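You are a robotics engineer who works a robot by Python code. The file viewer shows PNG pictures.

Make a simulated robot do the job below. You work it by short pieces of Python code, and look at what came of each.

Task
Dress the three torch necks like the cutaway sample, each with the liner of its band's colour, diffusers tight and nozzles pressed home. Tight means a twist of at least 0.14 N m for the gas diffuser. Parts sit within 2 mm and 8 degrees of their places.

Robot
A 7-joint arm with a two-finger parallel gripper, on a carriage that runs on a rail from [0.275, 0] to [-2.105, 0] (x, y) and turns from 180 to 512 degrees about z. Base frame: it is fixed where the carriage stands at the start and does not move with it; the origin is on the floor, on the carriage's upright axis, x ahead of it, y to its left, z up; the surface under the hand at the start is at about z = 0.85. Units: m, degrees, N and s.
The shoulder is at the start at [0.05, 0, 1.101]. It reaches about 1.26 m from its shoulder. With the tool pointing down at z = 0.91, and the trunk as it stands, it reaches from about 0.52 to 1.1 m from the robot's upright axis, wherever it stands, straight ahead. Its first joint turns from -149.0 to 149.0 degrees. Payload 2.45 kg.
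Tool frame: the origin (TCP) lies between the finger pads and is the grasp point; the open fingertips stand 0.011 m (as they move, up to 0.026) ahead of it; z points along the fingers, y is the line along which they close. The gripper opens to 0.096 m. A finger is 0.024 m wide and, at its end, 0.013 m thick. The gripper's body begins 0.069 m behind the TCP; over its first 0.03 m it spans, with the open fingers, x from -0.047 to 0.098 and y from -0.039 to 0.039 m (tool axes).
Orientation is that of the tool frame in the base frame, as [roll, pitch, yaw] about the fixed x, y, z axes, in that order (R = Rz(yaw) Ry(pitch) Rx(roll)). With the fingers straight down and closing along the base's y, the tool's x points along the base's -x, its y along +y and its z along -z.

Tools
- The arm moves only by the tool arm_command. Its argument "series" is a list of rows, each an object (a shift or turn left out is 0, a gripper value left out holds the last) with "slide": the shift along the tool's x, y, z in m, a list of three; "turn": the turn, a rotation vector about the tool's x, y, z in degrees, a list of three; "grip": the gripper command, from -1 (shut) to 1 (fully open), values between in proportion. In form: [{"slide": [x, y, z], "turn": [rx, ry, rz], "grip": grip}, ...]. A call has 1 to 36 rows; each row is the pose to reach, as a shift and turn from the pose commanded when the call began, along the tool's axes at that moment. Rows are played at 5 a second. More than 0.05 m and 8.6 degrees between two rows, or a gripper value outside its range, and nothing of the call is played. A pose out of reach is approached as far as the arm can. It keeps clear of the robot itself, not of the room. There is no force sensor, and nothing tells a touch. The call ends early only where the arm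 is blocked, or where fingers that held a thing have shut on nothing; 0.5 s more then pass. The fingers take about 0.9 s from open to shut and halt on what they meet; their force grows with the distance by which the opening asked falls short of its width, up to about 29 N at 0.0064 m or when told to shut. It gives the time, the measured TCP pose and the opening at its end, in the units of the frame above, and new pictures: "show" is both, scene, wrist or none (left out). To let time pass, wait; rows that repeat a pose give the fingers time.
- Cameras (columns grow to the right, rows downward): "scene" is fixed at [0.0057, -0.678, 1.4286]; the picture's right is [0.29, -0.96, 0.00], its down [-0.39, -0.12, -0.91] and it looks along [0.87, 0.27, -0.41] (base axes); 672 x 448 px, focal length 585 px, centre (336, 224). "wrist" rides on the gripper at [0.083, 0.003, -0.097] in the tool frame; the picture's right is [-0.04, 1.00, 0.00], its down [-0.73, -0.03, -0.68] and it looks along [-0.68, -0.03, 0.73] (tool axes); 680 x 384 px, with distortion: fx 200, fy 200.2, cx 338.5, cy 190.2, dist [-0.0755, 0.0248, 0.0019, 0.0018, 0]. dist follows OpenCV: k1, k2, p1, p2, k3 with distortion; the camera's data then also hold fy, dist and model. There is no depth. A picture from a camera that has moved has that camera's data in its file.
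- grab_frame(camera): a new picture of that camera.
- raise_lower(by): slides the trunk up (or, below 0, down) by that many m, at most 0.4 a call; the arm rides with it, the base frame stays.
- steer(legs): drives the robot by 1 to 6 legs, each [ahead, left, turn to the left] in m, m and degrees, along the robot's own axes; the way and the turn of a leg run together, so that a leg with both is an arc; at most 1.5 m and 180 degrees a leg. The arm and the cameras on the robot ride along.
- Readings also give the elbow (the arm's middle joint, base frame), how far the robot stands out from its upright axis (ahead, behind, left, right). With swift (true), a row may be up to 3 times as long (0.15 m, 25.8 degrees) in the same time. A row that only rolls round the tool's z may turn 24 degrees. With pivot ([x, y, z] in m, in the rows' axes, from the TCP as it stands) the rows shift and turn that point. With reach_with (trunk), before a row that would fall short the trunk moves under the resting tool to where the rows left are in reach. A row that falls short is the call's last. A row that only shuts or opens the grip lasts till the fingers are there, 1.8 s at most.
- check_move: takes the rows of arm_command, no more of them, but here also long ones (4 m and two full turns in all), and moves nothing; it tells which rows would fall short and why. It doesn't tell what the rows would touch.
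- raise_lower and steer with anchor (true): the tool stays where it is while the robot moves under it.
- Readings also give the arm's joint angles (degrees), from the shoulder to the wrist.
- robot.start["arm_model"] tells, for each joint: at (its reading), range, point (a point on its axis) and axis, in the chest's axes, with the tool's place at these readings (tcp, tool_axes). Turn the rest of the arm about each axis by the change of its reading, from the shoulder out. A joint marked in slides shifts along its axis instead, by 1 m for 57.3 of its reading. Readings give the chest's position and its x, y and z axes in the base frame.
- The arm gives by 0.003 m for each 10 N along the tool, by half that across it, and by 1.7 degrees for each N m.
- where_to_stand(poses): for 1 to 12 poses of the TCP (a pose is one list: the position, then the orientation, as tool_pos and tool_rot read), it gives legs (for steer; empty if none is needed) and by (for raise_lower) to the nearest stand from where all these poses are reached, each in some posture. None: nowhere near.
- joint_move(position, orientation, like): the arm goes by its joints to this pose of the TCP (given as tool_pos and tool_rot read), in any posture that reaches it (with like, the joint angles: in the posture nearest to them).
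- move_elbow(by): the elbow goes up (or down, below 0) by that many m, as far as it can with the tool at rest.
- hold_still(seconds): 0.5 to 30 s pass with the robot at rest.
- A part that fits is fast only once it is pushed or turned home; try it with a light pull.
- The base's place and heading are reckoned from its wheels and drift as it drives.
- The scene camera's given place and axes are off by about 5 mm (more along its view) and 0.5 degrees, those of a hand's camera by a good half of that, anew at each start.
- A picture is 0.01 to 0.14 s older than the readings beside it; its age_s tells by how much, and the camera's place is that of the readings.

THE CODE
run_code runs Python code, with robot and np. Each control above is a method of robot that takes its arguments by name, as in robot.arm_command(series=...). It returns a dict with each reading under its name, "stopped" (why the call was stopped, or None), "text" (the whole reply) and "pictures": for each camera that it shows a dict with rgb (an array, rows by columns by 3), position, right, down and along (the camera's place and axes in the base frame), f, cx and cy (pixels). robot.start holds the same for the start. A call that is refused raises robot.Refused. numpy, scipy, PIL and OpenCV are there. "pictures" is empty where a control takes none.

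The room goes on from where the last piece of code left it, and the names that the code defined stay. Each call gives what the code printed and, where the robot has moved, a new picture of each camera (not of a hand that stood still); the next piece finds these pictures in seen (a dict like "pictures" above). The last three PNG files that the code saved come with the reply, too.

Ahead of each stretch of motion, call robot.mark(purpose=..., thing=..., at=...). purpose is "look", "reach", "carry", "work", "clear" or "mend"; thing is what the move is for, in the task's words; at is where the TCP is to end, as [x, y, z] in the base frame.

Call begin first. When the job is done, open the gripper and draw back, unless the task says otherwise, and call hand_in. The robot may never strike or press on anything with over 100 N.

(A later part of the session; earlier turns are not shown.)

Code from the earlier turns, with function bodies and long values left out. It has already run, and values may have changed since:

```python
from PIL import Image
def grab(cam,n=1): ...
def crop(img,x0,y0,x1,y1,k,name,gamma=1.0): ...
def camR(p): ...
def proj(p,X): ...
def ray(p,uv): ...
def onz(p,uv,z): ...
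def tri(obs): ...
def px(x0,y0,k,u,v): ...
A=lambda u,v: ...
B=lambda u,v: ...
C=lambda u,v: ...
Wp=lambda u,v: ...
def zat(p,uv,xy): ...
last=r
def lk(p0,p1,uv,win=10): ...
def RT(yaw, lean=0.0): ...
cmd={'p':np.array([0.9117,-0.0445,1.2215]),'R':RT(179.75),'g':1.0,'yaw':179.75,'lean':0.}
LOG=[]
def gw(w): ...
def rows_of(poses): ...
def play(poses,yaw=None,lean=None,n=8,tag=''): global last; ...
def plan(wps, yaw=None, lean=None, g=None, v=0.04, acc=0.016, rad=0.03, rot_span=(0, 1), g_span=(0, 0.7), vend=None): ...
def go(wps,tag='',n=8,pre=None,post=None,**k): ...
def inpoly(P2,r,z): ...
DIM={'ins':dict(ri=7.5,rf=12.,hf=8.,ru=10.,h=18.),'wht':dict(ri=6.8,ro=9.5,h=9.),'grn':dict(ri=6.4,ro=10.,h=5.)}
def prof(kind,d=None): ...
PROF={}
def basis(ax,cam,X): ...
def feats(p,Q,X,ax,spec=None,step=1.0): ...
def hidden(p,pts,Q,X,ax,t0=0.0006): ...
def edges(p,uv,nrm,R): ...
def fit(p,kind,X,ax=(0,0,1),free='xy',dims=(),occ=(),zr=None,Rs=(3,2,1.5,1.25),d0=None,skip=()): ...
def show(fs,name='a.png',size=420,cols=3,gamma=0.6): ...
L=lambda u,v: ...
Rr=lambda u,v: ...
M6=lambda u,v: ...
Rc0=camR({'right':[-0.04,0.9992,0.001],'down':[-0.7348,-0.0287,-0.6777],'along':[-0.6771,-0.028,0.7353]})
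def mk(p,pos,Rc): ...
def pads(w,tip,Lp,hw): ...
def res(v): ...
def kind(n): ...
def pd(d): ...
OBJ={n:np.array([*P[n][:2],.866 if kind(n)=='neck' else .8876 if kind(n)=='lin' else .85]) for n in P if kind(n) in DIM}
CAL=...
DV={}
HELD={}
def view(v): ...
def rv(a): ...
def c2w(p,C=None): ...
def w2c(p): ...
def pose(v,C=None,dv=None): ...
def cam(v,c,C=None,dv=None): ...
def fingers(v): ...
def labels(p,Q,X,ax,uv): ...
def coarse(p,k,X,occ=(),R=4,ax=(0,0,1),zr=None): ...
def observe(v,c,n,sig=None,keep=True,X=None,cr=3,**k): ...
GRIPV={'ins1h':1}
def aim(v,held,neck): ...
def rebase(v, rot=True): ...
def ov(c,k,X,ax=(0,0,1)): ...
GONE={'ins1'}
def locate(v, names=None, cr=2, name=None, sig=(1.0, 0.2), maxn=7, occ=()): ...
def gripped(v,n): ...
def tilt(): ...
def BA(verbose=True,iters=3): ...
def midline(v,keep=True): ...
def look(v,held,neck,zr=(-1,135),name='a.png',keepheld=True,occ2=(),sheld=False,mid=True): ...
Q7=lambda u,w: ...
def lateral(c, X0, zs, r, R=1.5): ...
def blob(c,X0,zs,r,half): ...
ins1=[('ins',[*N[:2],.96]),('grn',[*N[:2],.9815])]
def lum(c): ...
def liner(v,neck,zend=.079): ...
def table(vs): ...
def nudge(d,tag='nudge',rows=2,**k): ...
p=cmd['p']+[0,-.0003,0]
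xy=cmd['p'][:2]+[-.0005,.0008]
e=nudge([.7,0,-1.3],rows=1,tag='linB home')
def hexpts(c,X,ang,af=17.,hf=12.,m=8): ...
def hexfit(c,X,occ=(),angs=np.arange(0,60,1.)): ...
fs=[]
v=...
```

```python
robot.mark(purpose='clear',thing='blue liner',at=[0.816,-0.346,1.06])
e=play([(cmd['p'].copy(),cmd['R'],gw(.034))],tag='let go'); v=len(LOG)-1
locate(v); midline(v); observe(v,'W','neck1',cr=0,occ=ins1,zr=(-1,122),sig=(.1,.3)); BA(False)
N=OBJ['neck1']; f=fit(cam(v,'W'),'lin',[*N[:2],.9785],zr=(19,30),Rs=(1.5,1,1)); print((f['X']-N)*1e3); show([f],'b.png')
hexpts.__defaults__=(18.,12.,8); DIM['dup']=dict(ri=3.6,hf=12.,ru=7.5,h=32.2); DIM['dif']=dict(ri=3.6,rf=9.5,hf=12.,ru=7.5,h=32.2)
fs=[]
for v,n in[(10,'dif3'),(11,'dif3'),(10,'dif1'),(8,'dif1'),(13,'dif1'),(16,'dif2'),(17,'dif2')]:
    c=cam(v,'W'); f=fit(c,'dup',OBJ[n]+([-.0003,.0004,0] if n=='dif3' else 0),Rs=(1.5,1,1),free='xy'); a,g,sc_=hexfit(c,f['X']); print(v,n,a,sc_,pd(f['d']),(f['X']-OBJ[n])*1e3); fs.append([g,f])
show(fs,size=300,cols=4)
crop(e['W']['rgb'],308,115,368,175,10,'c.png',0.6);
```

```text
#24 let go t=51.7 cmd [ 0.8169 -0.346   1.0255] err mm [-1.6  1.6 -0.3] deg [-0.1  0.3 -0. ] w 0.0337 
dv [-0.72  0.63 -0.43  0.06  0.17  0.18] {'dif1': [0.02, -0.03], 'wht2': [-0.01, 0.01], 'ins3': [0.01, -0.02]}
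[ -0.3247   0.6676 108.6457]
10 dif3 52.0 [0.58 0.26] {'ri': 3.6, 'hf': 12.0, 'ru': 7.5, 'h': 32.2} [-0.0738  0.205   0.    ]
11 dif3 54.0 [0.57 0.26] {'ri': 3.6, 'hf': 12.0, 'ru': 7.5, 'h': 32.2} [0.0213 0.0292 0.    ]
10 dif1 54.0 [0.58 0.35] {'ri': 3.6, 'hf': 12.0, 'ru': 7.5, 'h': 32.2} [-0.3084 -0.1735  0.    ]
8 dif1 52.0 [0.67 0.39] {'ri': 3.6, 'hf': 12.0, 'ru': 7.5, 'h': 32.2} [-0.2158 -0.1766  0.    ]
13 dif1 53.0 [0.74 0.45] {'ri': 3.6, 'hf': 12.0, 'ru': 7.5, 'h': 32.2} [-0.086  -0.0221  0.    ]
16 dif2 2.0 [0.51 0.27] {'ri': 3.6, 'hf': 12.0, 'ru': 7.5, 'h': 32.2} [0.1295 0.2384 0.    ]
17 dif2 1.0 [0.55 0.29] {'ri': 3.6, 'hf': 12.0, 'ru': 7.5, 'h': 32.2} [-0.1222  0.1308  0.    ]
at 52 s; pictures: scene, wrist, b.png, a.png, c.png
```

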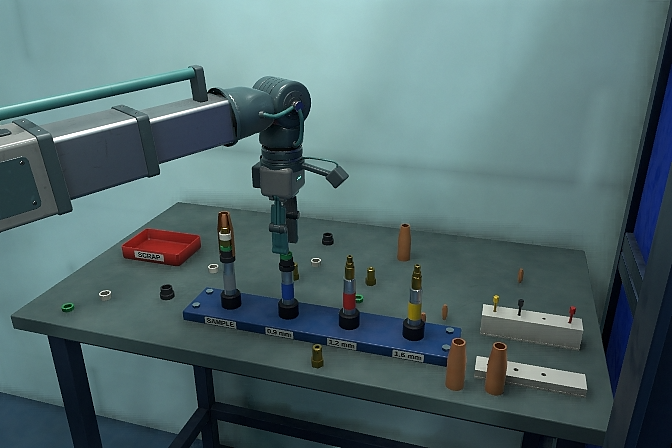

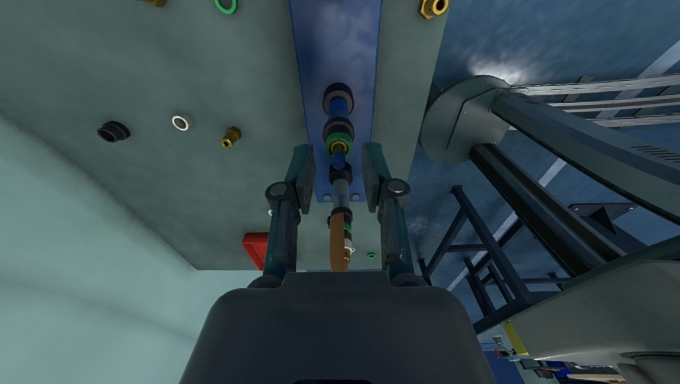

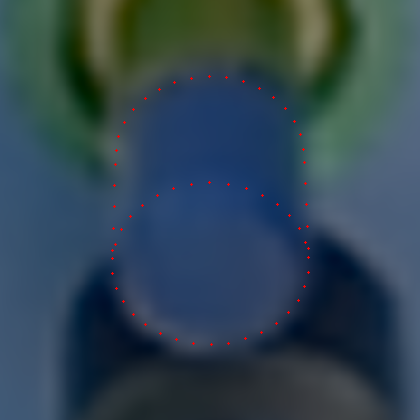

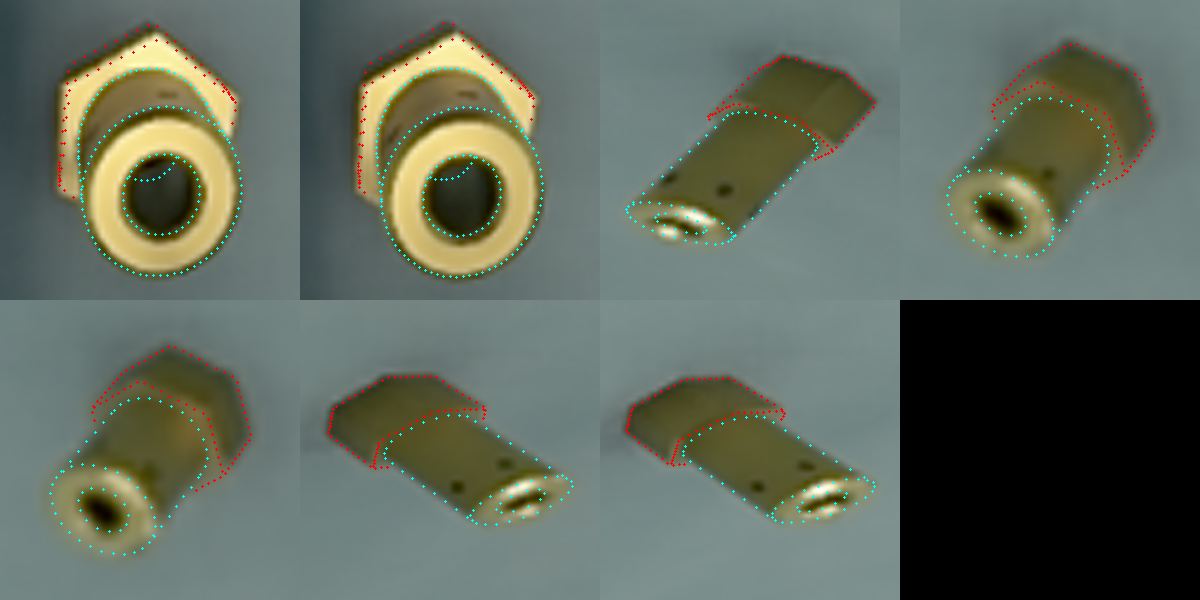

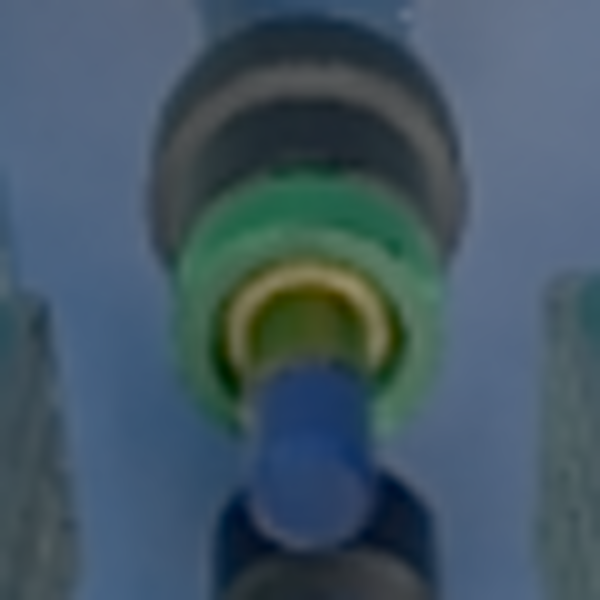

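```python
cmd['R']=rv([.04,.12,.08])@cmd['R']
T=OBJ['dif3'].copy(); robot.mark(purpose='reach',thing='gas diffuser',at=[float(T[0]),float(T[1]),0.8805])
e=go([[*cmd['p'][:2],1.062],[T[0],T[1],1.05],[*T[:2],.8812]],rad=[.02,.05],yaw=265,rot_span=(.2,.8),tag='pre dif3'); v=len(LOG)-1
locate(v,cr=3); c=cam(v,'W'); f=fit(c,'dup',OBJ['dif3'],Rs=(1.5,1,1),occ=[fingers(v)],dims=['ri','ru','h']); a,g,sc_=hexfit(c,f['X']); print(a,sc_,pd(f['d']),f['X'],OBJ['dif3'],pose(v)[0]); show([[g,f]],size=700)
```

```text
#25 pre dif3 t=54.7 cmd [ 0.7214 -0.4308  0.8812] err mm [0.4 1.4 1.6] deg [-0.01 -0.1   0.  ] w 0.0337 
dv [ 1.02  0.26  0.29  0.   -0.01 -0.  ] {'dif3': [-0.01, 0.03]}
55.0 [0.35 0.11] {'ri': 3.28, 'hf': 12.0, 'ru': 7.64, 'h': 33.05} [ 0.7212 -0.4316  0.8503] [ 0.7213 -0.4308  0.8503] [ 0.7224 -0.4306  0.8815]
at 55 s; pictures: scene, wrist, a.png
```

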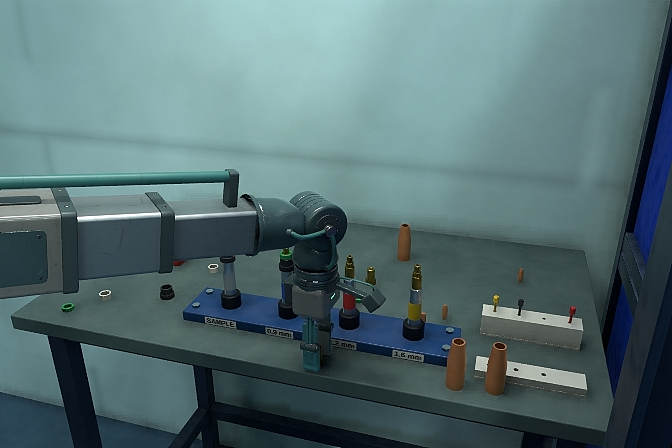

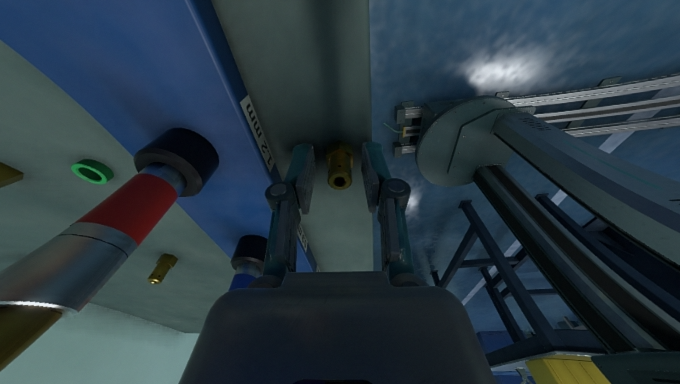

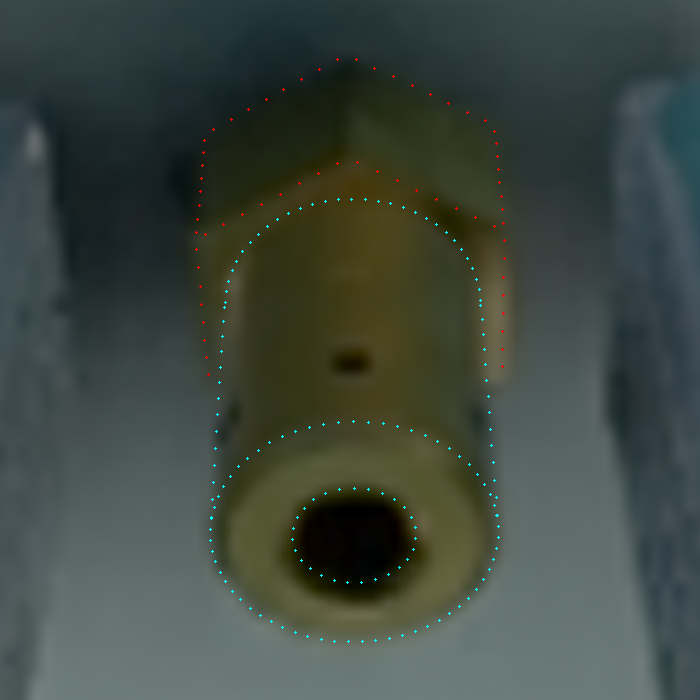

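```python
p=cmd['p']+[-.0007,-.0004,-.0005]
e=play([(p,RT(265.5),-1),(p,RT(265.5),-1)],yaw=265.5,tag='grip dif3'); v=len(LOG)-1
print(last['text'])
crop(e['W']['rgb'],308,130,368,200,10,'c.png',0.6);
```

```text
#26 grip dif3 t=55.5 cmd [ 0.7207 -0.4312  0.8807] err mm [-1.4  1.6  1.7] deg [-0.11 -0.09  0.  ] w 0.0188 
time: 55.5
tool_pos: [0.7193, -0.4296, 0.8824]
tool_rot: [-179.9, -0.1, -94.5]
gripper_width: 0.0188
joint angles: [42.8, 81.4, 4.9, 5.2, 0.0, -81.3, -128.5]
elbow: [0.6452, -0.3633, 1.11]
joints allow a turn about the tool's z of: [300.0, -40.0]
trunk travel left (down, up): [-0.7, 0.01]
robot x, y, heading: [0.2111, -0.0006, -0.1]
stands out: [0.564, 2.525, 0.284, 0.536]
chest position: [0.2095, -0.0007, 1.1924]
chest axes: [[1.0, -0.0043, 0.0], [0.0043, 1.0, 0.0], [0.0, 0.0, 1.0]]
at 56 s; pictures: scene, wrist, c.png
```

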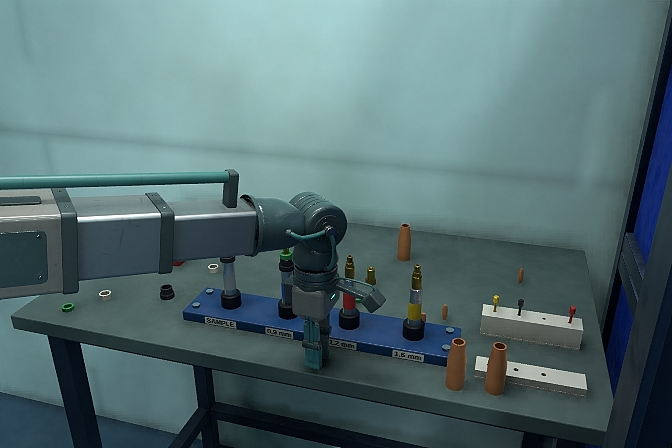

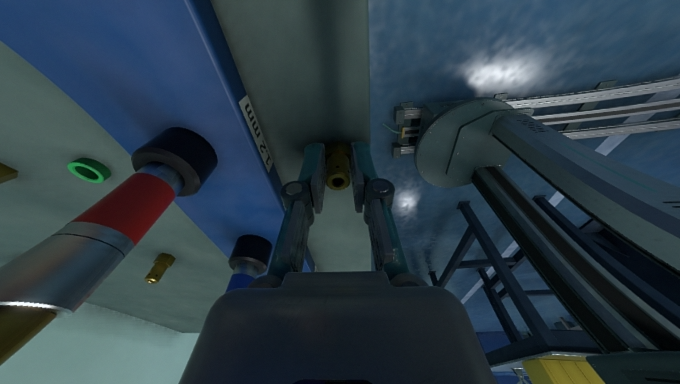

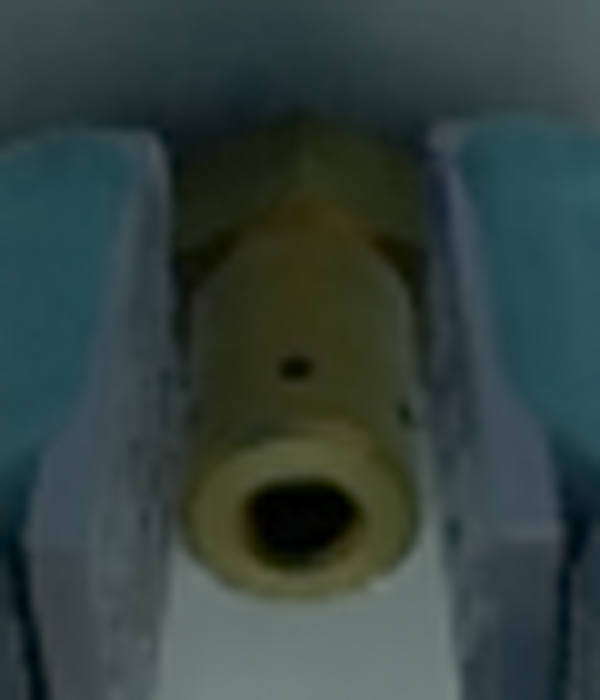

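```python
fs=[]
for v in(25,26):
    LOG[v]['sig']=(1,.2)
    for it in range(2):
        f2=[observe(v,'W','grn3',cr=2),observe(v,'W','dif1',cr=2,sig=(.15,.3)),observe(v,'W','neck2',cr=0,Rs=(3,2,1.25,1),zr=(-1,1),sig=(.2,.3))]; BA(False,2)
    print(v,DV[v])
fs+=f2; v=26; GONE.add('dif3'); tp,R=pose(v); HELD['dif3h']=R.T@(OBJ['dif3']-tp); HELD['dif3h'][1]=0; GRIPV['dif3h']=v; print(HELD['dif3h'])
fs.append(observe(v,'W','dif3h',cr=0,skip=(1,2))); BA(); print(HELD['dif3h']); show(fs,'b.png',size=350,cols=4)
N=OBJ['neck1']; h=RT(310)@HELD['dif3h']; tgt=np.array([*N[:2],1.0115])-h; print(tgt)
robot.mark(purpose='carry',thing='gas diffuser',at=[float(tgt[0]),float(tgt[1]),1.022])
e=go([[*cmd['p'][:2],1.055],[*tgt[:2],1.06],tgt],rad=[.05,.015],yaw=310,rot_span=(.4,.9),tag='dif hover n1'); v=len(LOG)-1
crop(e['W']['rgb'],290,70,390,200,8,'c.png',0.6);
```

```text
25 [ 0.9466  0.113   0.4771  0.0773 -0.1189  0.0836]
26 [ 0.3639  0.2013  0.8964  0.0964 -0.1236  0.0811]
[-0.0002  0.      0.0314]
cal [  81.55    3.05  -96.95    0.33   -0.39    0.19    4.56 -680.35 1428.85   -0.2    -0.06   -0.05   -0.03    0.02  850.24  869.63  889.07]
sd  [0.34 0.17 0.93 0.06 0.06 0.06 1.13 1.1  1.53 0.07 0.06 0.04 0.03 0.04 0.98 1.06 1.04]
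bad {}
[-0.0001 -0.      0.0314]
[ 0.8159 -0.346   1.0429]
#27 dif hover n1 t=58.7 cmd [ 0.8159 -0.346   1.0429] err mm [-1.2  1.1 -0.1] deg [-0.   0.  -0.2] w 0.0188
at 59 s; pictures: scene, wrist, b.png, c.png
```

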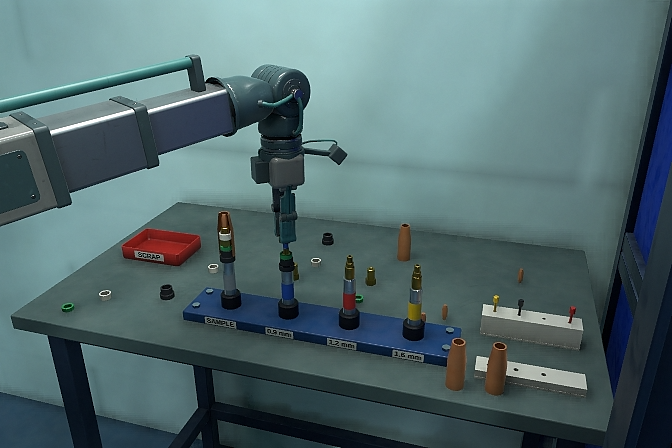

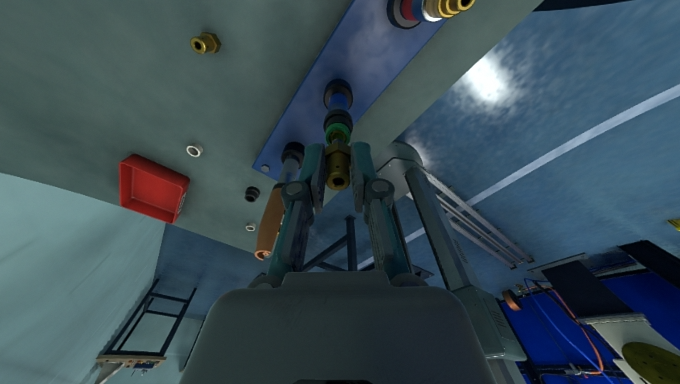

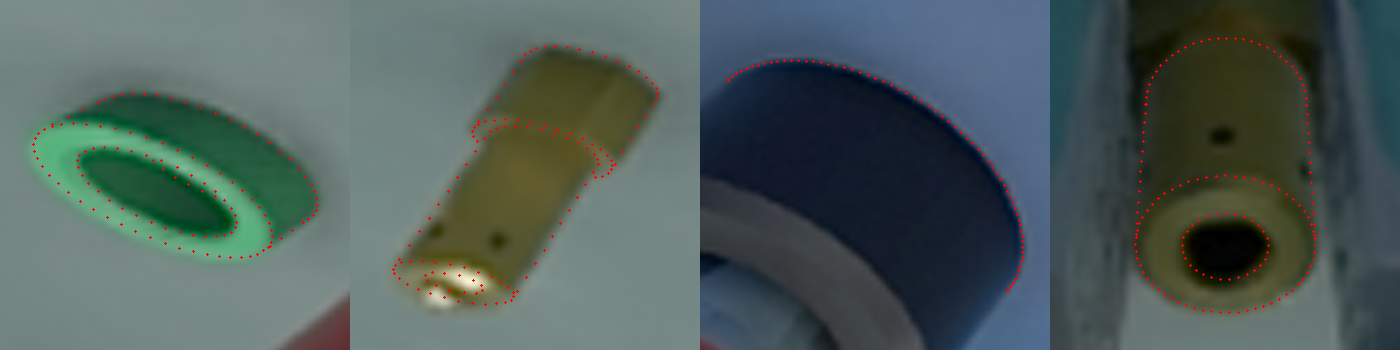

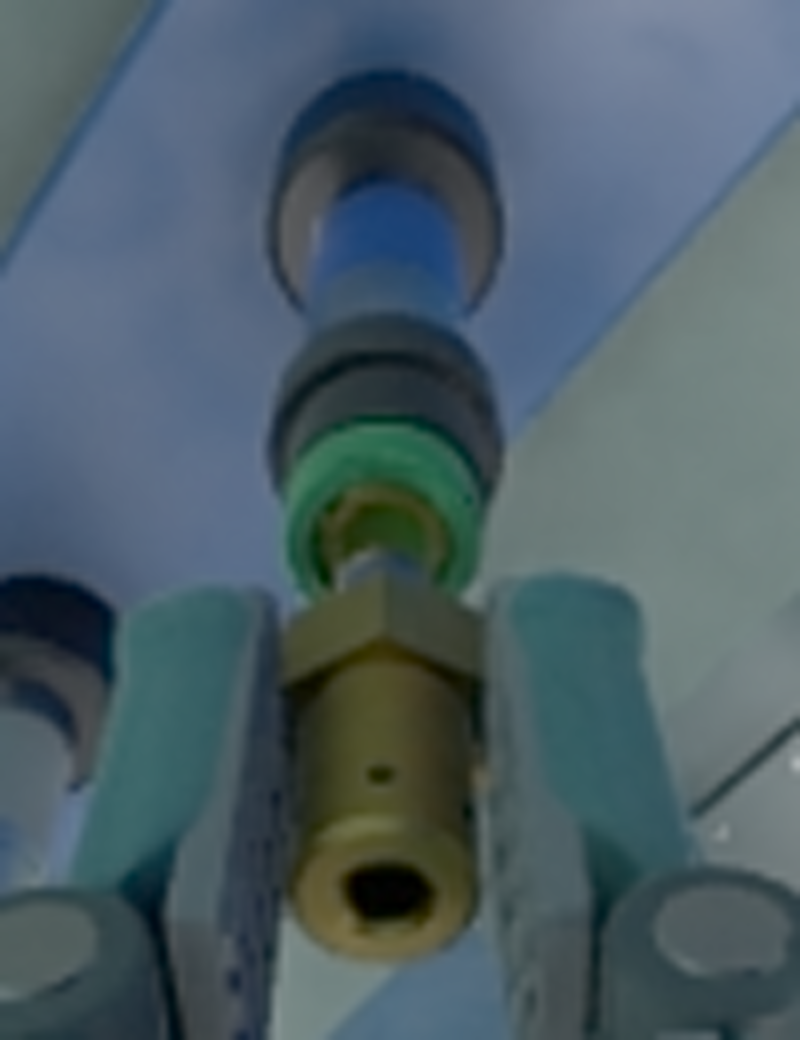

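```python
off=look(27,'dif3h','neck1',occ2=ins1,zr=(-1,122)); table([27]); print(midline(27,False))
```

```text
dv [-0.07  0.39 -0.15  0.04 -0.03 -0.03] {'dif1': [0.02, -0.05], 'wht1': [-0.0, 0.07], 'ins2': [-0.01, -0.07]}
dv [-0.07 -0.2   0.22  0.12  0.04 -0.04] held [ 0.18 -0.04 31.23] bottom z 1.0118 OFF mm [-0.02 -0.34] wrist only [-0.16 -0.2 ] tilt 0.0
27 dif hover n1   cmdJ [ 31.89  95.71 658.06] errJ [0.04 0.02 0.42] rad,tan,z [ 0.05 -0.2   0.22] cam-dv [-1.5  1.8 -1.6] [31.6, 95.7, 5.4, 5.8, 0.0, -95.7, -161.5]
[0.26 0.02]
at 59 s; pictures: a.png
```

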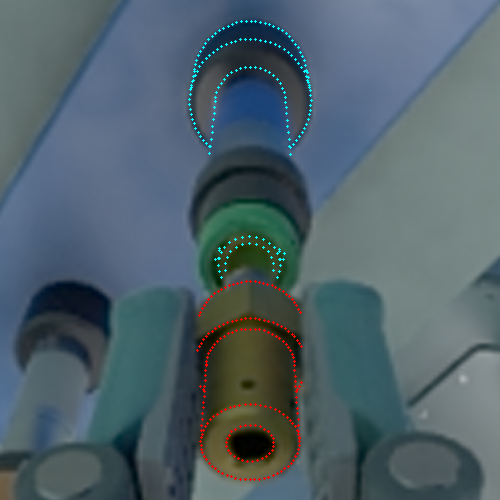

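```python
def guarded(xy,zs,tag,lim=2.,**k):
    for z in zs:
        p=np.array([*xy,z]); d=np.linalg.norm(p[:2]-cmd['p'][:2])
        e=go(([[*xy,cmd['p'][2]-.001]] if d>1e-4 else [])+[p],acc=0.0025,v=.005,rad=.0005,tag=tag,**k); print('  load',tilt())
        if tilt()>lim: break
    return len(LOG)-1
hz=HELD['dif3h'][2]
v=guarded(cmd['p'][:2]+[0,.0003],[1.0045+hz,.996+hz,.9915+hz],'dif down')
off=look(v,'dif3h','neck1',occ2=ins1,zr=(-1,112),keepheld=False); table([v])
crop(LOG[v]['W']['rgb'],290,70,390,200,6,'c.png',0.6);
```

```text
#28 dif down t=59.9 cmd [ 0.8159 -0.3457  1.0357] err mm [-1.5  1.9  1.8] deg [ 0.01  0.14 -0.4 ] w 0.0188 
  load 0.0
#29 dif down t=61.1 cmd [ 0.8159 -0.3457  1.0272] err mm [-0.6 -0.   0.2] deg [ 0.09  0.2  -0.4 ] w 0.0188 
  load 5.8
dv [ 0.28 -0.52 -0.22 -0.04 -0.01 -0.07] {'dif1': [-0.04, -0.08], 'wht1': [0.04, 0.04], 'ins2': [-0.04, -0.03]}
dv [ 0.56 -0.62 -0.21  0.    0.06 -0.06] held [ 0.19 -0.04 31.2 ] bottom z 0.9957 OFF mm [ 0.6  -0.52] wrist only [ 0.74 -0.58] tilt 5.8
29 dif down       cmdJ [ 31.87  94.35 656.53] errJ [ 0.01 -0.02  0.97] rad,tan,z [ 0.8  -0.23 -0.21] cam-dv [-0.7  0.8 -1.3] [31.6, 94.3, 5.4, 5.8, 0.0, -94.4, -161.5]
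at 61 s; pictures: scene, wrist, a.png, c.png
```

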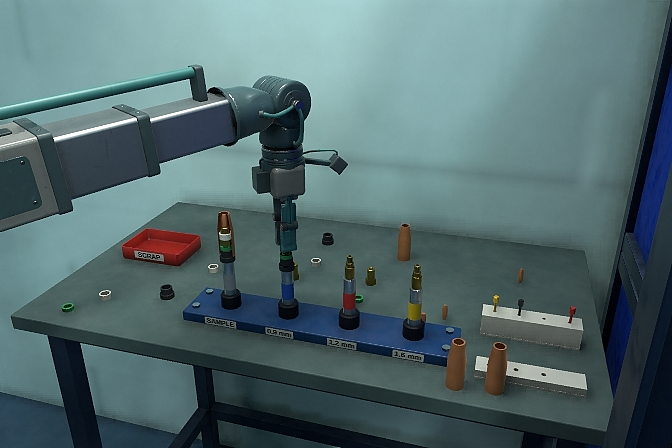

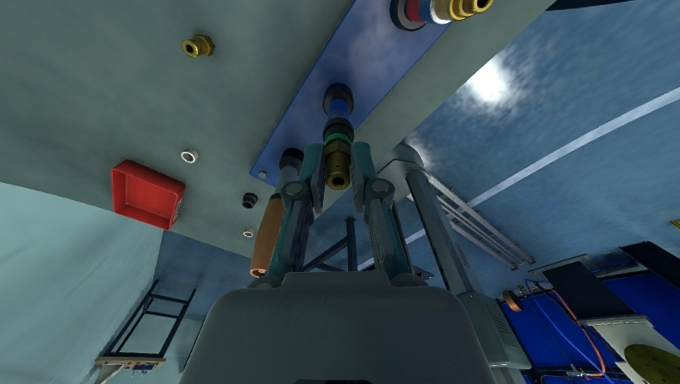

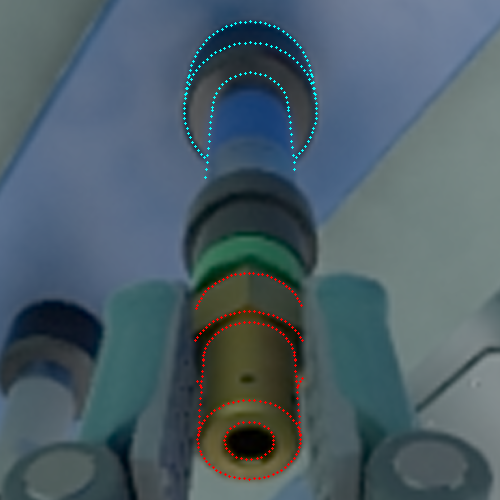

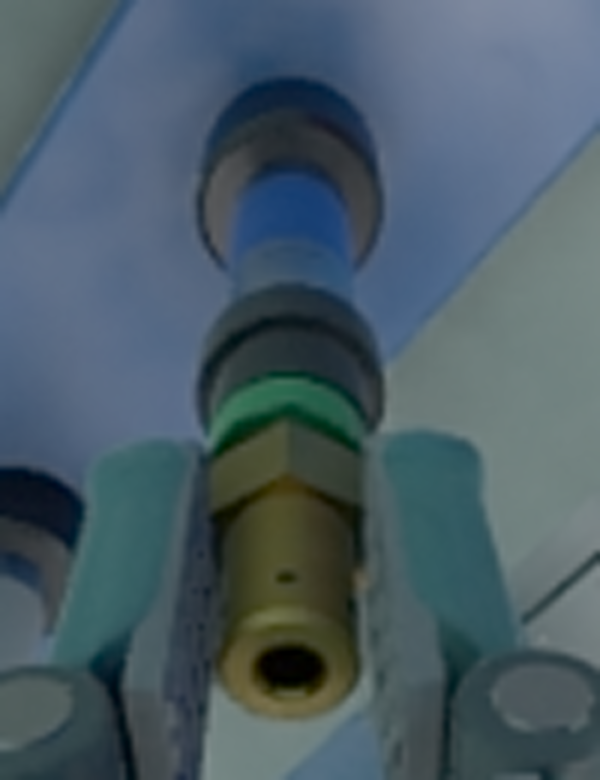

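```python
print(last['chest axes'])
def tilt():
    a=np.array(last['chest axes']); d=cmd['p'][:2]-[.21,0]; u=d/np.linalg.norm(d); return round(float(a[:2,2]@u)*1e4,1)
v=guarded(cmd['p'][:2]+[-.0004,.0003],[.9925+hz],'dif down')
off=look(v,'dif3h','neck1',occ2=ins1,zr=(-1,112),keepheld=False); table([v]); print(last['chest axes'])
```

```text
[[1.0, -0.0043, -0.0005], [0.0043, 1.0, 0.0003], [0.0005, -0.0003, 1.0]]
#30 dif down t=61.7 cmd [ 0.8155 -0.3454  1.0237] err mm [-0.2 -0.3  3.6] deg [-0.06  0.08 -0.4 ] w 0.0188 
  load 1.7
dv [ 0.89 -1.1   1.45  0.13 -0.17  0.  ] {'dif1': [-0.06, -0.01], 'wht1': [0.01, 0.06], 'ins2': [0.03, 0.07]}
dv [ 0.78 -1.58  1.89  0.2  -0.09 -0.05] held [ 0.18 -0.05 31.21] bottom z 0.9943 OFF mm [ 0.51 -1.11] wrist only [ 0.4  -1.08] tilt 1.7
30 dif down       cmdJ [ 31.87  94.05 655.78] errJ [0.15 0.15 1.74] rad,tan,z [ 1.49 -0.93  1.89] cam-dv [-0.8  1.7  0.3] [31.5, 94.3, 5.4, 5.8, 0.0, -94.2, -161.5]
[[1.0, -0.0044, 0.0002], [0.0044, 1.0, 0.0], [-0.0002, 0.0, 1.0]]
at 62 s; pictures: scene, wrist, a.png
```

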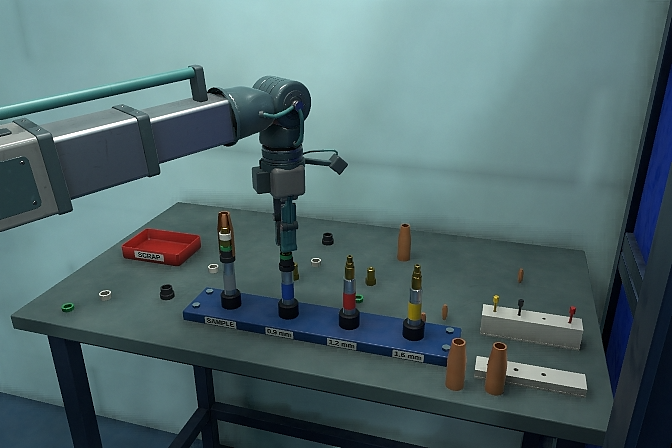

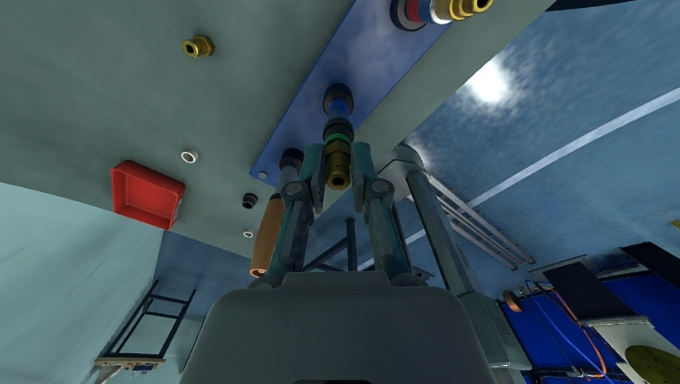

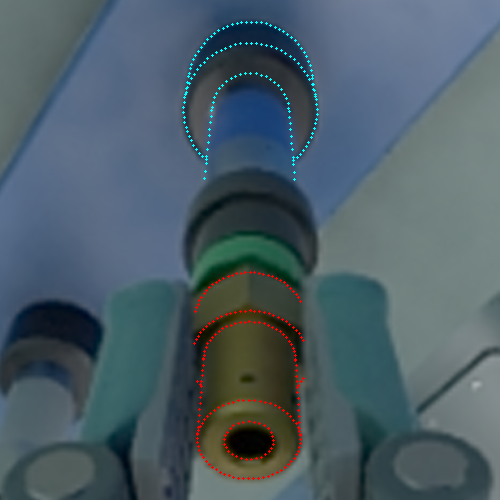

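```python
def f32(v,c='W'): q=dict(LOG[v][c]); q['rgb']=q['rgb'].astype(np.float32); return q
print([np.round(lk(f32(29),f32(30),np.array(uv),7)-uv,2) for uv in[(198,46),(189,156),(338,95),(338,125),(430,12),(262,271),(600,120)]])
print([np.round(lk(f32(29,'S'),f32(30,'S'),np.array(uv),7)-uv,2) for uv in[(287,240),(287,222),(285,180),(338,166)]])
def screw(N,h,dyaw,dz,g=None,step=20.,tag='screw',n=8,post=None):
    m=int(np.ceil(abs(dyaw)/step)); y0=cmd['yaw']; z0=cmd['p'][2]; out=[]
    for i in range(1,m+1):
        y=y0+dyaw*i/m; R=RT(y); out.append((np.array([*(N[:2]-(R@[h[0],h[1],0])[:2]),z0+dz*i/m]),R,g))
    if post is not None: out.append((out[-1][0],out[-1][1],post))
    return play(out,y0+dyaw,0.,n,tag)
robot.mark(purpose='work',thing='gas diffuser',at=[0.816,-0.346,1.019])
N=OBJ['neck1']
try:
    e=screw(N+[.0002,0,0],(-.0006,0),-120,0)
except robot.Refused as ex: print('refused',ex)
else:
    v=len(LOG)-1; off=look(v,'dif3h','neck1',occ2=ins1,zr=(-1,112),keepheld=False); table([v]); print(last['chest axes'])
```

```text
[array([0.23, 0.24]), array([0.09, 0.25]), array([0.09, 0.13]), array([-0.01,  0.07]), array([-0.04,  0.45]), array([-0.13,  0.17]), array([-0.23,  0.48])]
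[array([0.25, 0.12]), array([ 0.09, -0.  ]), array([-0.55,  0.28]), array([0.04, 0.17])]
#31 screw t=63.5 cmd [ 0.8156 -0.3459  1.0237] err mm [-0.7  0.3  3.2] deg [-0.12  0.08 -0.2 ] w 0.0188 
dv [-0.03  0.27  1.35 -0.02 -0.16 -0.12] {'grn3': [0.03, 0.01], 'dif2': [-0.09, 0.27], 'ins2': [0.06, 0.02], 'wht3': [-0.03, -0.0]}
dv [-0.23  0.28  1.33 -0.02 -0.2  -0.13] held [ 0.2  -0.07 31.23] bottom z 0.9938 OFF mm [-0.72  0.04] wrist only [-1.42 -0.08] tilt 2.2
31 screw          cmdJ [ 31.91  94.05 656.15] errJ [ 0.02  0.12 -0.92] rad,tan,z [-0.34  0.11  1.33] cam-dv [1.8 1.9 0.4] [31.6, 94.2, 5.4, 5.7, 0.0, -94.2, -41.6]
[[1.0, -0.0043, 0.0002], [0.0043, 1.0, -0.0001], [-0.0002, 0.0001, 1.0]]
at 63 s; pictures: scene, wrist, a.png
```

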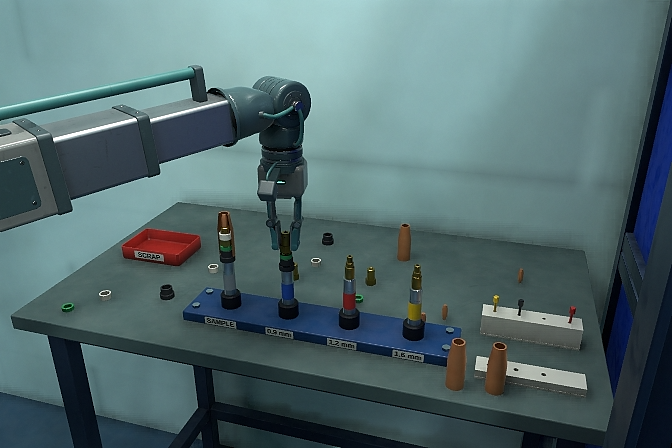

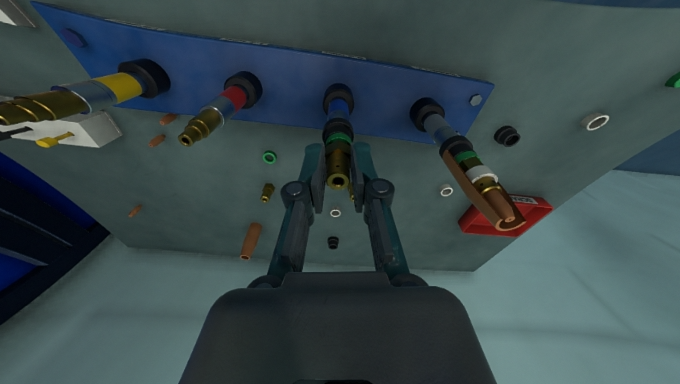

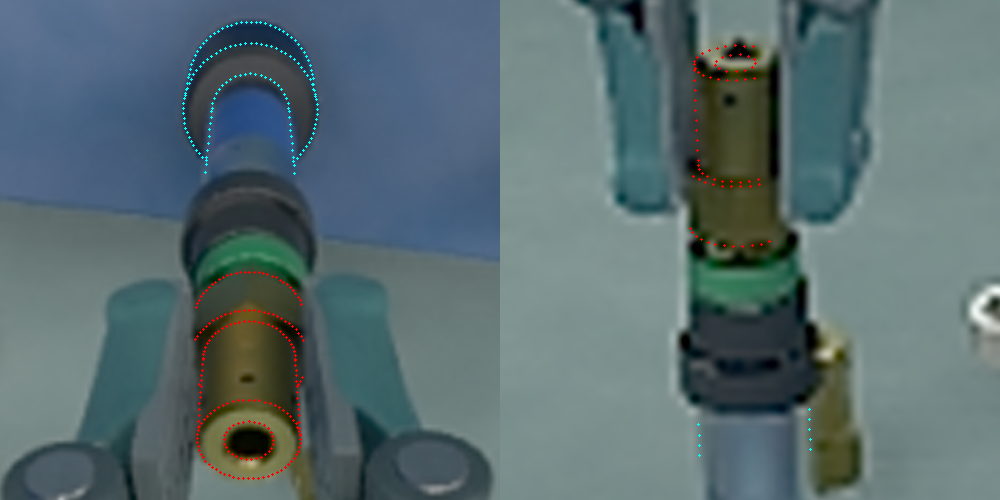

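```python
def state(v,held,neck,occ2,name='a.png'):
    off=look(v,held,neck,occ2=occ2,zr=(-1,112),keepheld=False,name=name,mid=False); print('w',LOG[v]['w'],LOG[v]['r']['joint angles'],LOG[v]['r']['chest axes'])
e=screw(N+[.0002,0,0],(-.0006,0),-208,-.0012,step=23.5); v=len(LOG)-1
state(v,'dif3h','neck1',ins1)
```

```text
#32 screw t=65.8 cmd [ 0.8168 -0.346   1.0225] err mm [-1.6  1.9  4. ] deg [-0.06  0.13  0.  ] w 0.0188 
dv [-0.49 -0.1   1.74  0.2  -0.16  0.19] {'wht1': [-0.03, 0.06], 'ins2': [0.08, 0.06], 'wht3': [0.01, 0.12], 'grn1': [-0.02, -0.17]}
dv [-0.8  -0.26  2.06  0.17 -0.19  0.15] held [ 0.11 -0.07 31.27] bottom z 0.9933 OFF mm [ 0.17 -0.41] wrist only [ 0.48 -0.59] tilt 2.2
w 0.0188 [31.6, 94.2, 5.5, 5.7, 0.0, -94.2, 166.2] [[1.0, -0.0042, 0.0002], [0.0042, 1.0, -0.0001], [-0.0002, 0.0001, 1.0]]
at 66 s; pictures: scene, wrist, a.png
```

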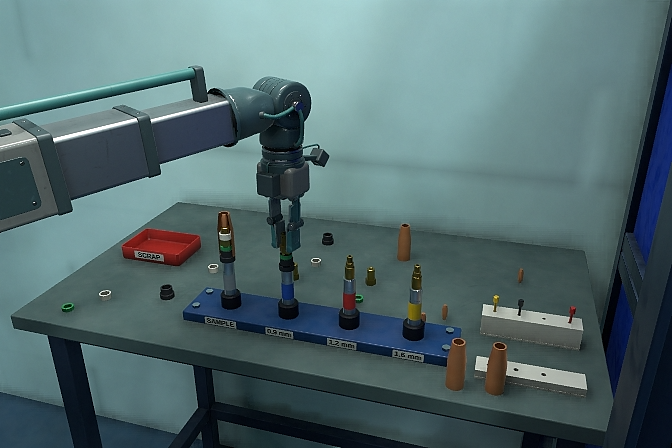

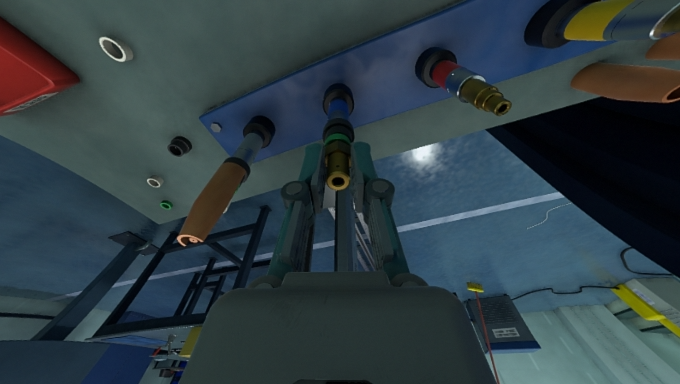

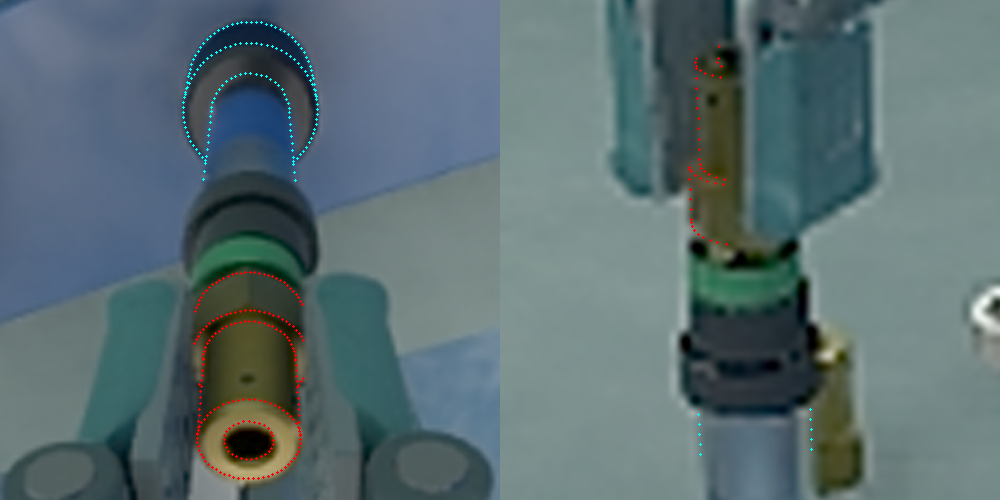

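```python
Image.fromarray(np.hstack([crop(LOG[i]['W']['rgb'],318,105,358,165,10,None,0.6) for i in(29,30,31,32)])).save('a.png')
for v in(27,28,29,30,31,32):
    c=mk(LOG[v]['W'],CAL['cw'],rv(CAL['rw'])@Rc0); Rm=RT(270); c=mk(c,Rm@CAL['cw'],rv(CAL['rw'])@Rc0@Rm.T); z=pose(v)[0][2]
    f1=fit(c,'ins',[0,0,.96-z],free='xz',zr=(-1,9),occ=[('dif',[0,0,-.0312])],Rs=(1.5,1,1)); f2=fit(c,'neck',[0,0,.8697-z],free='xz',zr=(-1,1),occ=[('dif',[0,0,-.0312])],Rs=(1.5,1,1)); print(v,round(z,4),f1['X']*1e3,f2['X']*1e3)
smp=2*OBJ['neck1']-OBJ['neck2']; c=cam(31,'W'); Sc=cam('a','S')
show([[ov(c,k,[*smp[:2],z]) for k,z in[('ins',.96),('grn',.9815),('wht',1.001),('tip',1.015)]],[ov(c,k,[*smp[:2],z]) for k,z in[('dif',.989),('noz',.9685)]]],'b.png',size=800)
Image.fromarray(np.hstack([crop(LOG[31]['W']['rgb'],430,125,535,235,8,None,0.6),crop(LOG[31]['S']['rgb'],205,200,315,310,8,None,0.6)])).save('c.png')
```

```text
27 1.0428 [  0.1264   0.     -84.7216] [   0.3111    0.     -176.7631]
28 1.0357 [  0.1714   0.     -76.8652] [   0.294     0.     -168.5681]
29 1.0268 [ -0.0917   0.     -65.8475] [   0.1364    0.     -157.0227]
30 1.0254 [ -0.1115   0.     -65.8352] [   0.0971    0.     -155.9475]
31 1.0249 [  0.2685   0.     -65.8372] [   0.0073    0.     -155.8445]
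32 1.0245 [ -0.1246   0.     -64.2686] [   0.0397    0.     -155.498 ]
at 66 s; pictures: a.png, b.png, c.png
```

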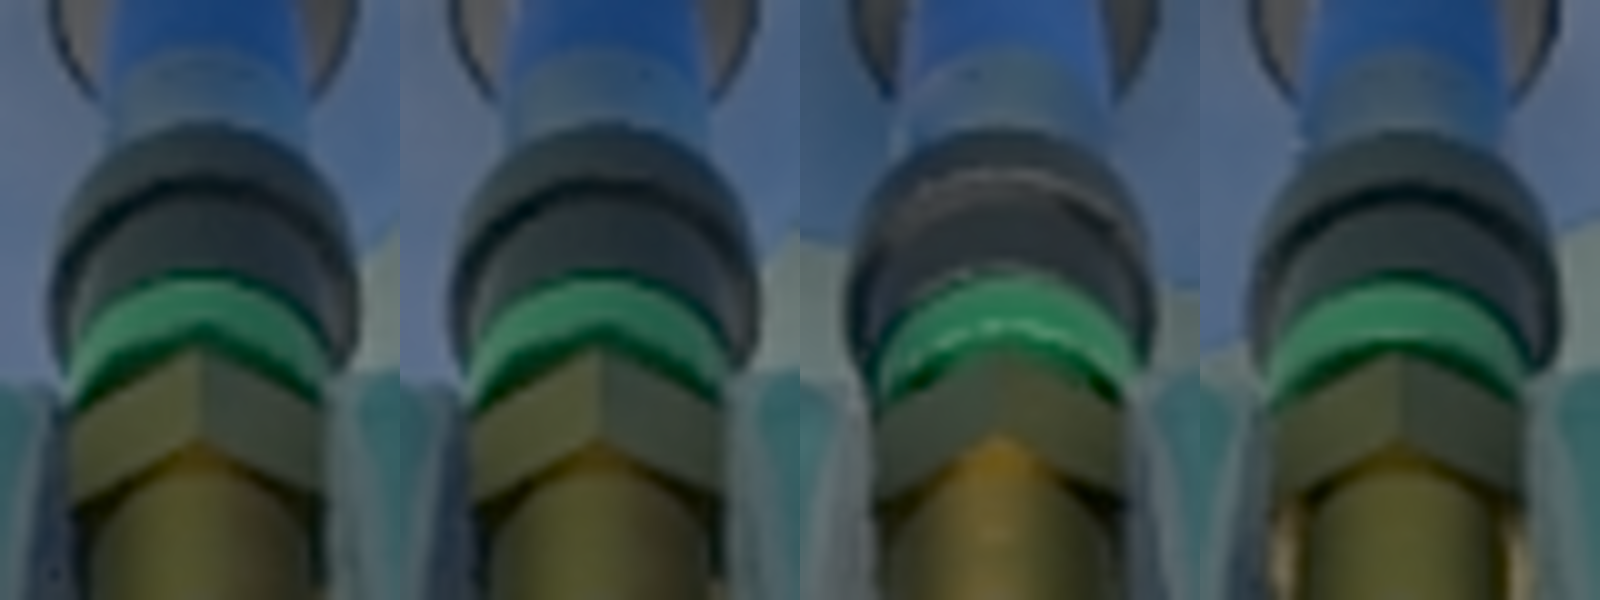

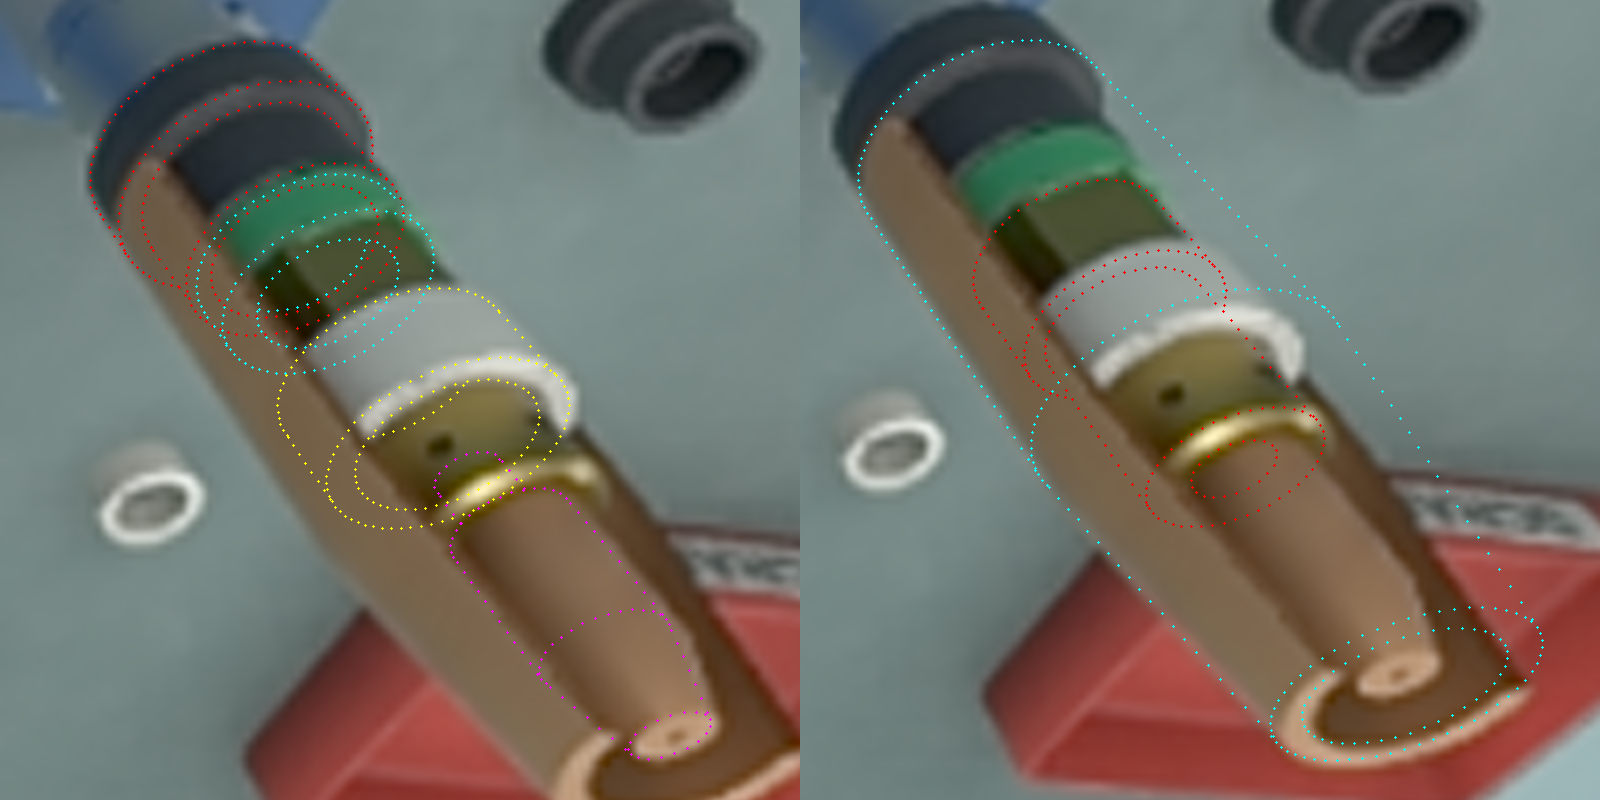

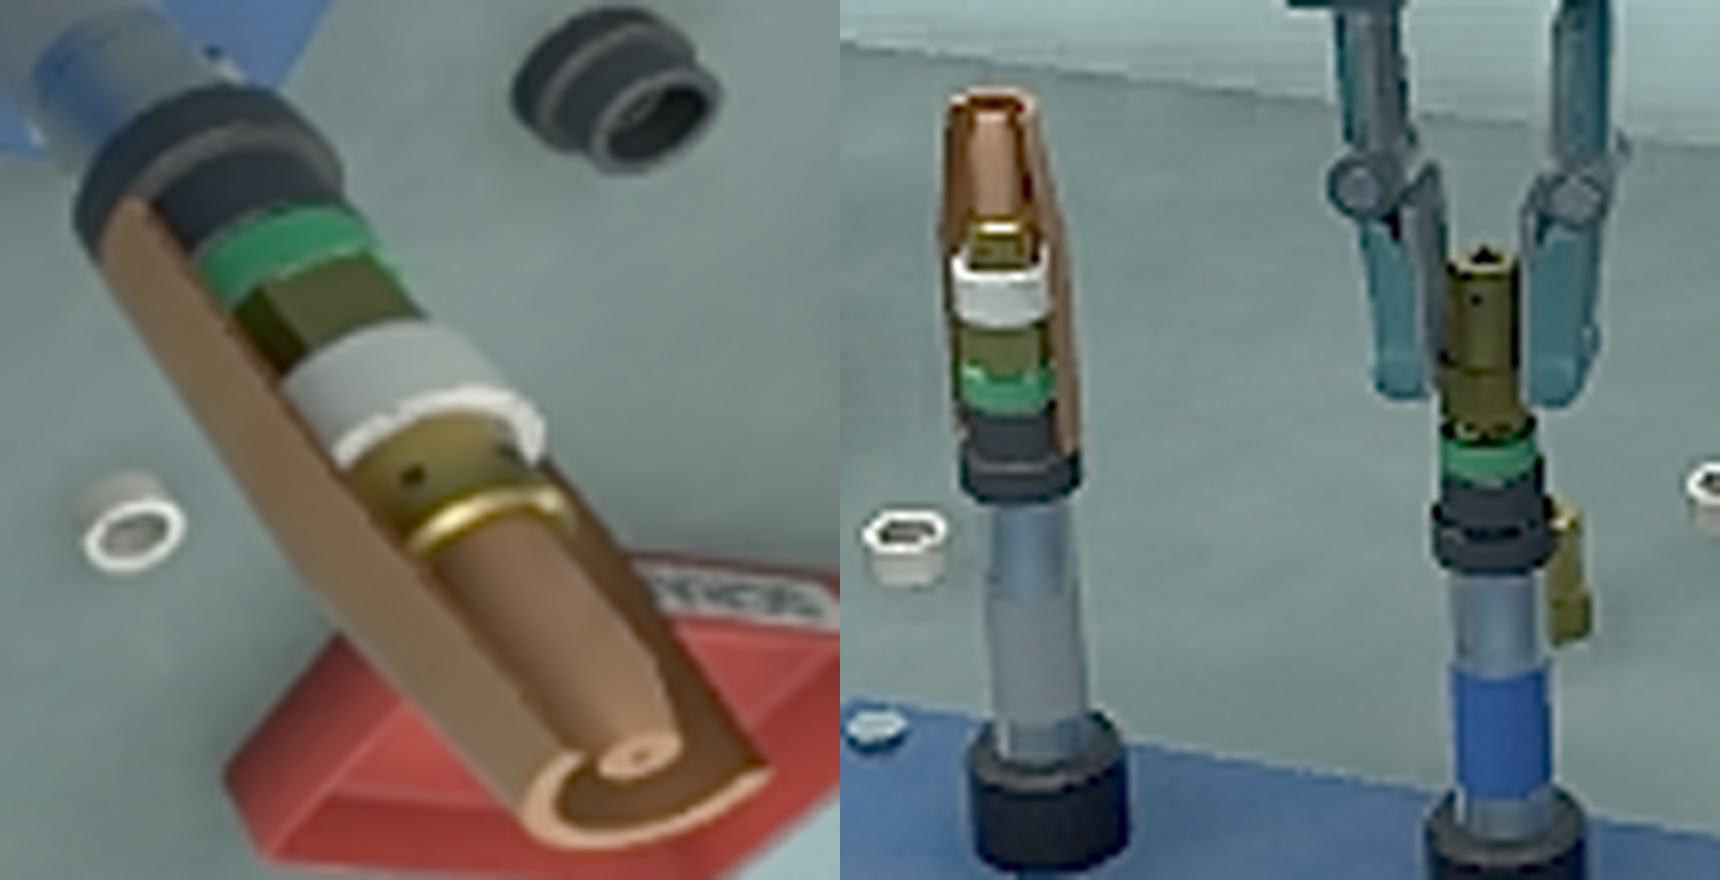

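```python
e=nudge([0,0,4.5],rows=2,tag='light pull'); v=len(LOG)-1
state(v,'dif3h','neck1',ins1)
print([np.round(lk(f32(32),f32(v),np.array(uv),7)-uv,2) for uv in[(115,49),(179,146),(338,95),(338,125),(500,106),(190,239)]])
print([np.round(lk(f32(32,'S'),f32(v,'S'),np.array(uv),7)-uv,2) for uv in[(295,240),(295,222),(285,180),(319,156)]])
```

```text
#33 light pull t=66.3 cmd [ 0.8168 -0.346   1.027 ] err mm [-1.5  1.8 -0.5] deg [-0.03  0.22 -0.1 ] w 0.0188 
dv [-0.48  0.17 -0.51 -0.08 -0.    0.06] {'wht1': [0.01, 0.02], 'ins2': [-0.01, -0.1], 'wht3': [0.04, 0.11], 'grn1': [-0.04, -0.09]}
dv [-0.29  0.3  -0.69 -0.07  0.01  0.09] held [ 0.1  -0.08 31.26] bottom z 0.9950 OFF mm [0.54 0.04] wrist only [ 1.11 -0.06] tilt -2.2
w 0.0188 [31.6, 94.2, 5.5, 5.7, 0.0, -94.3, 166.2] [[1.0, -0.0043, -0.0002], [0.0043, 1.0, 0.0001], [0.0002, -0.0001, 1.0]]
[array([0.06, 0.22]), array([0.16, 0.06]), array([ 0.1 , -0.15]), array([-0.05, -0.03]), array([ 0.05, -0.11]), array([0.23, 0.07])]
[array([-0.01, -0.05]), array([-0.01,  0.02]), array([ 0.02, -0.06]), array([0.3 , 0.13])]
at 66 s; pictures: scene, wrist, a.png
```

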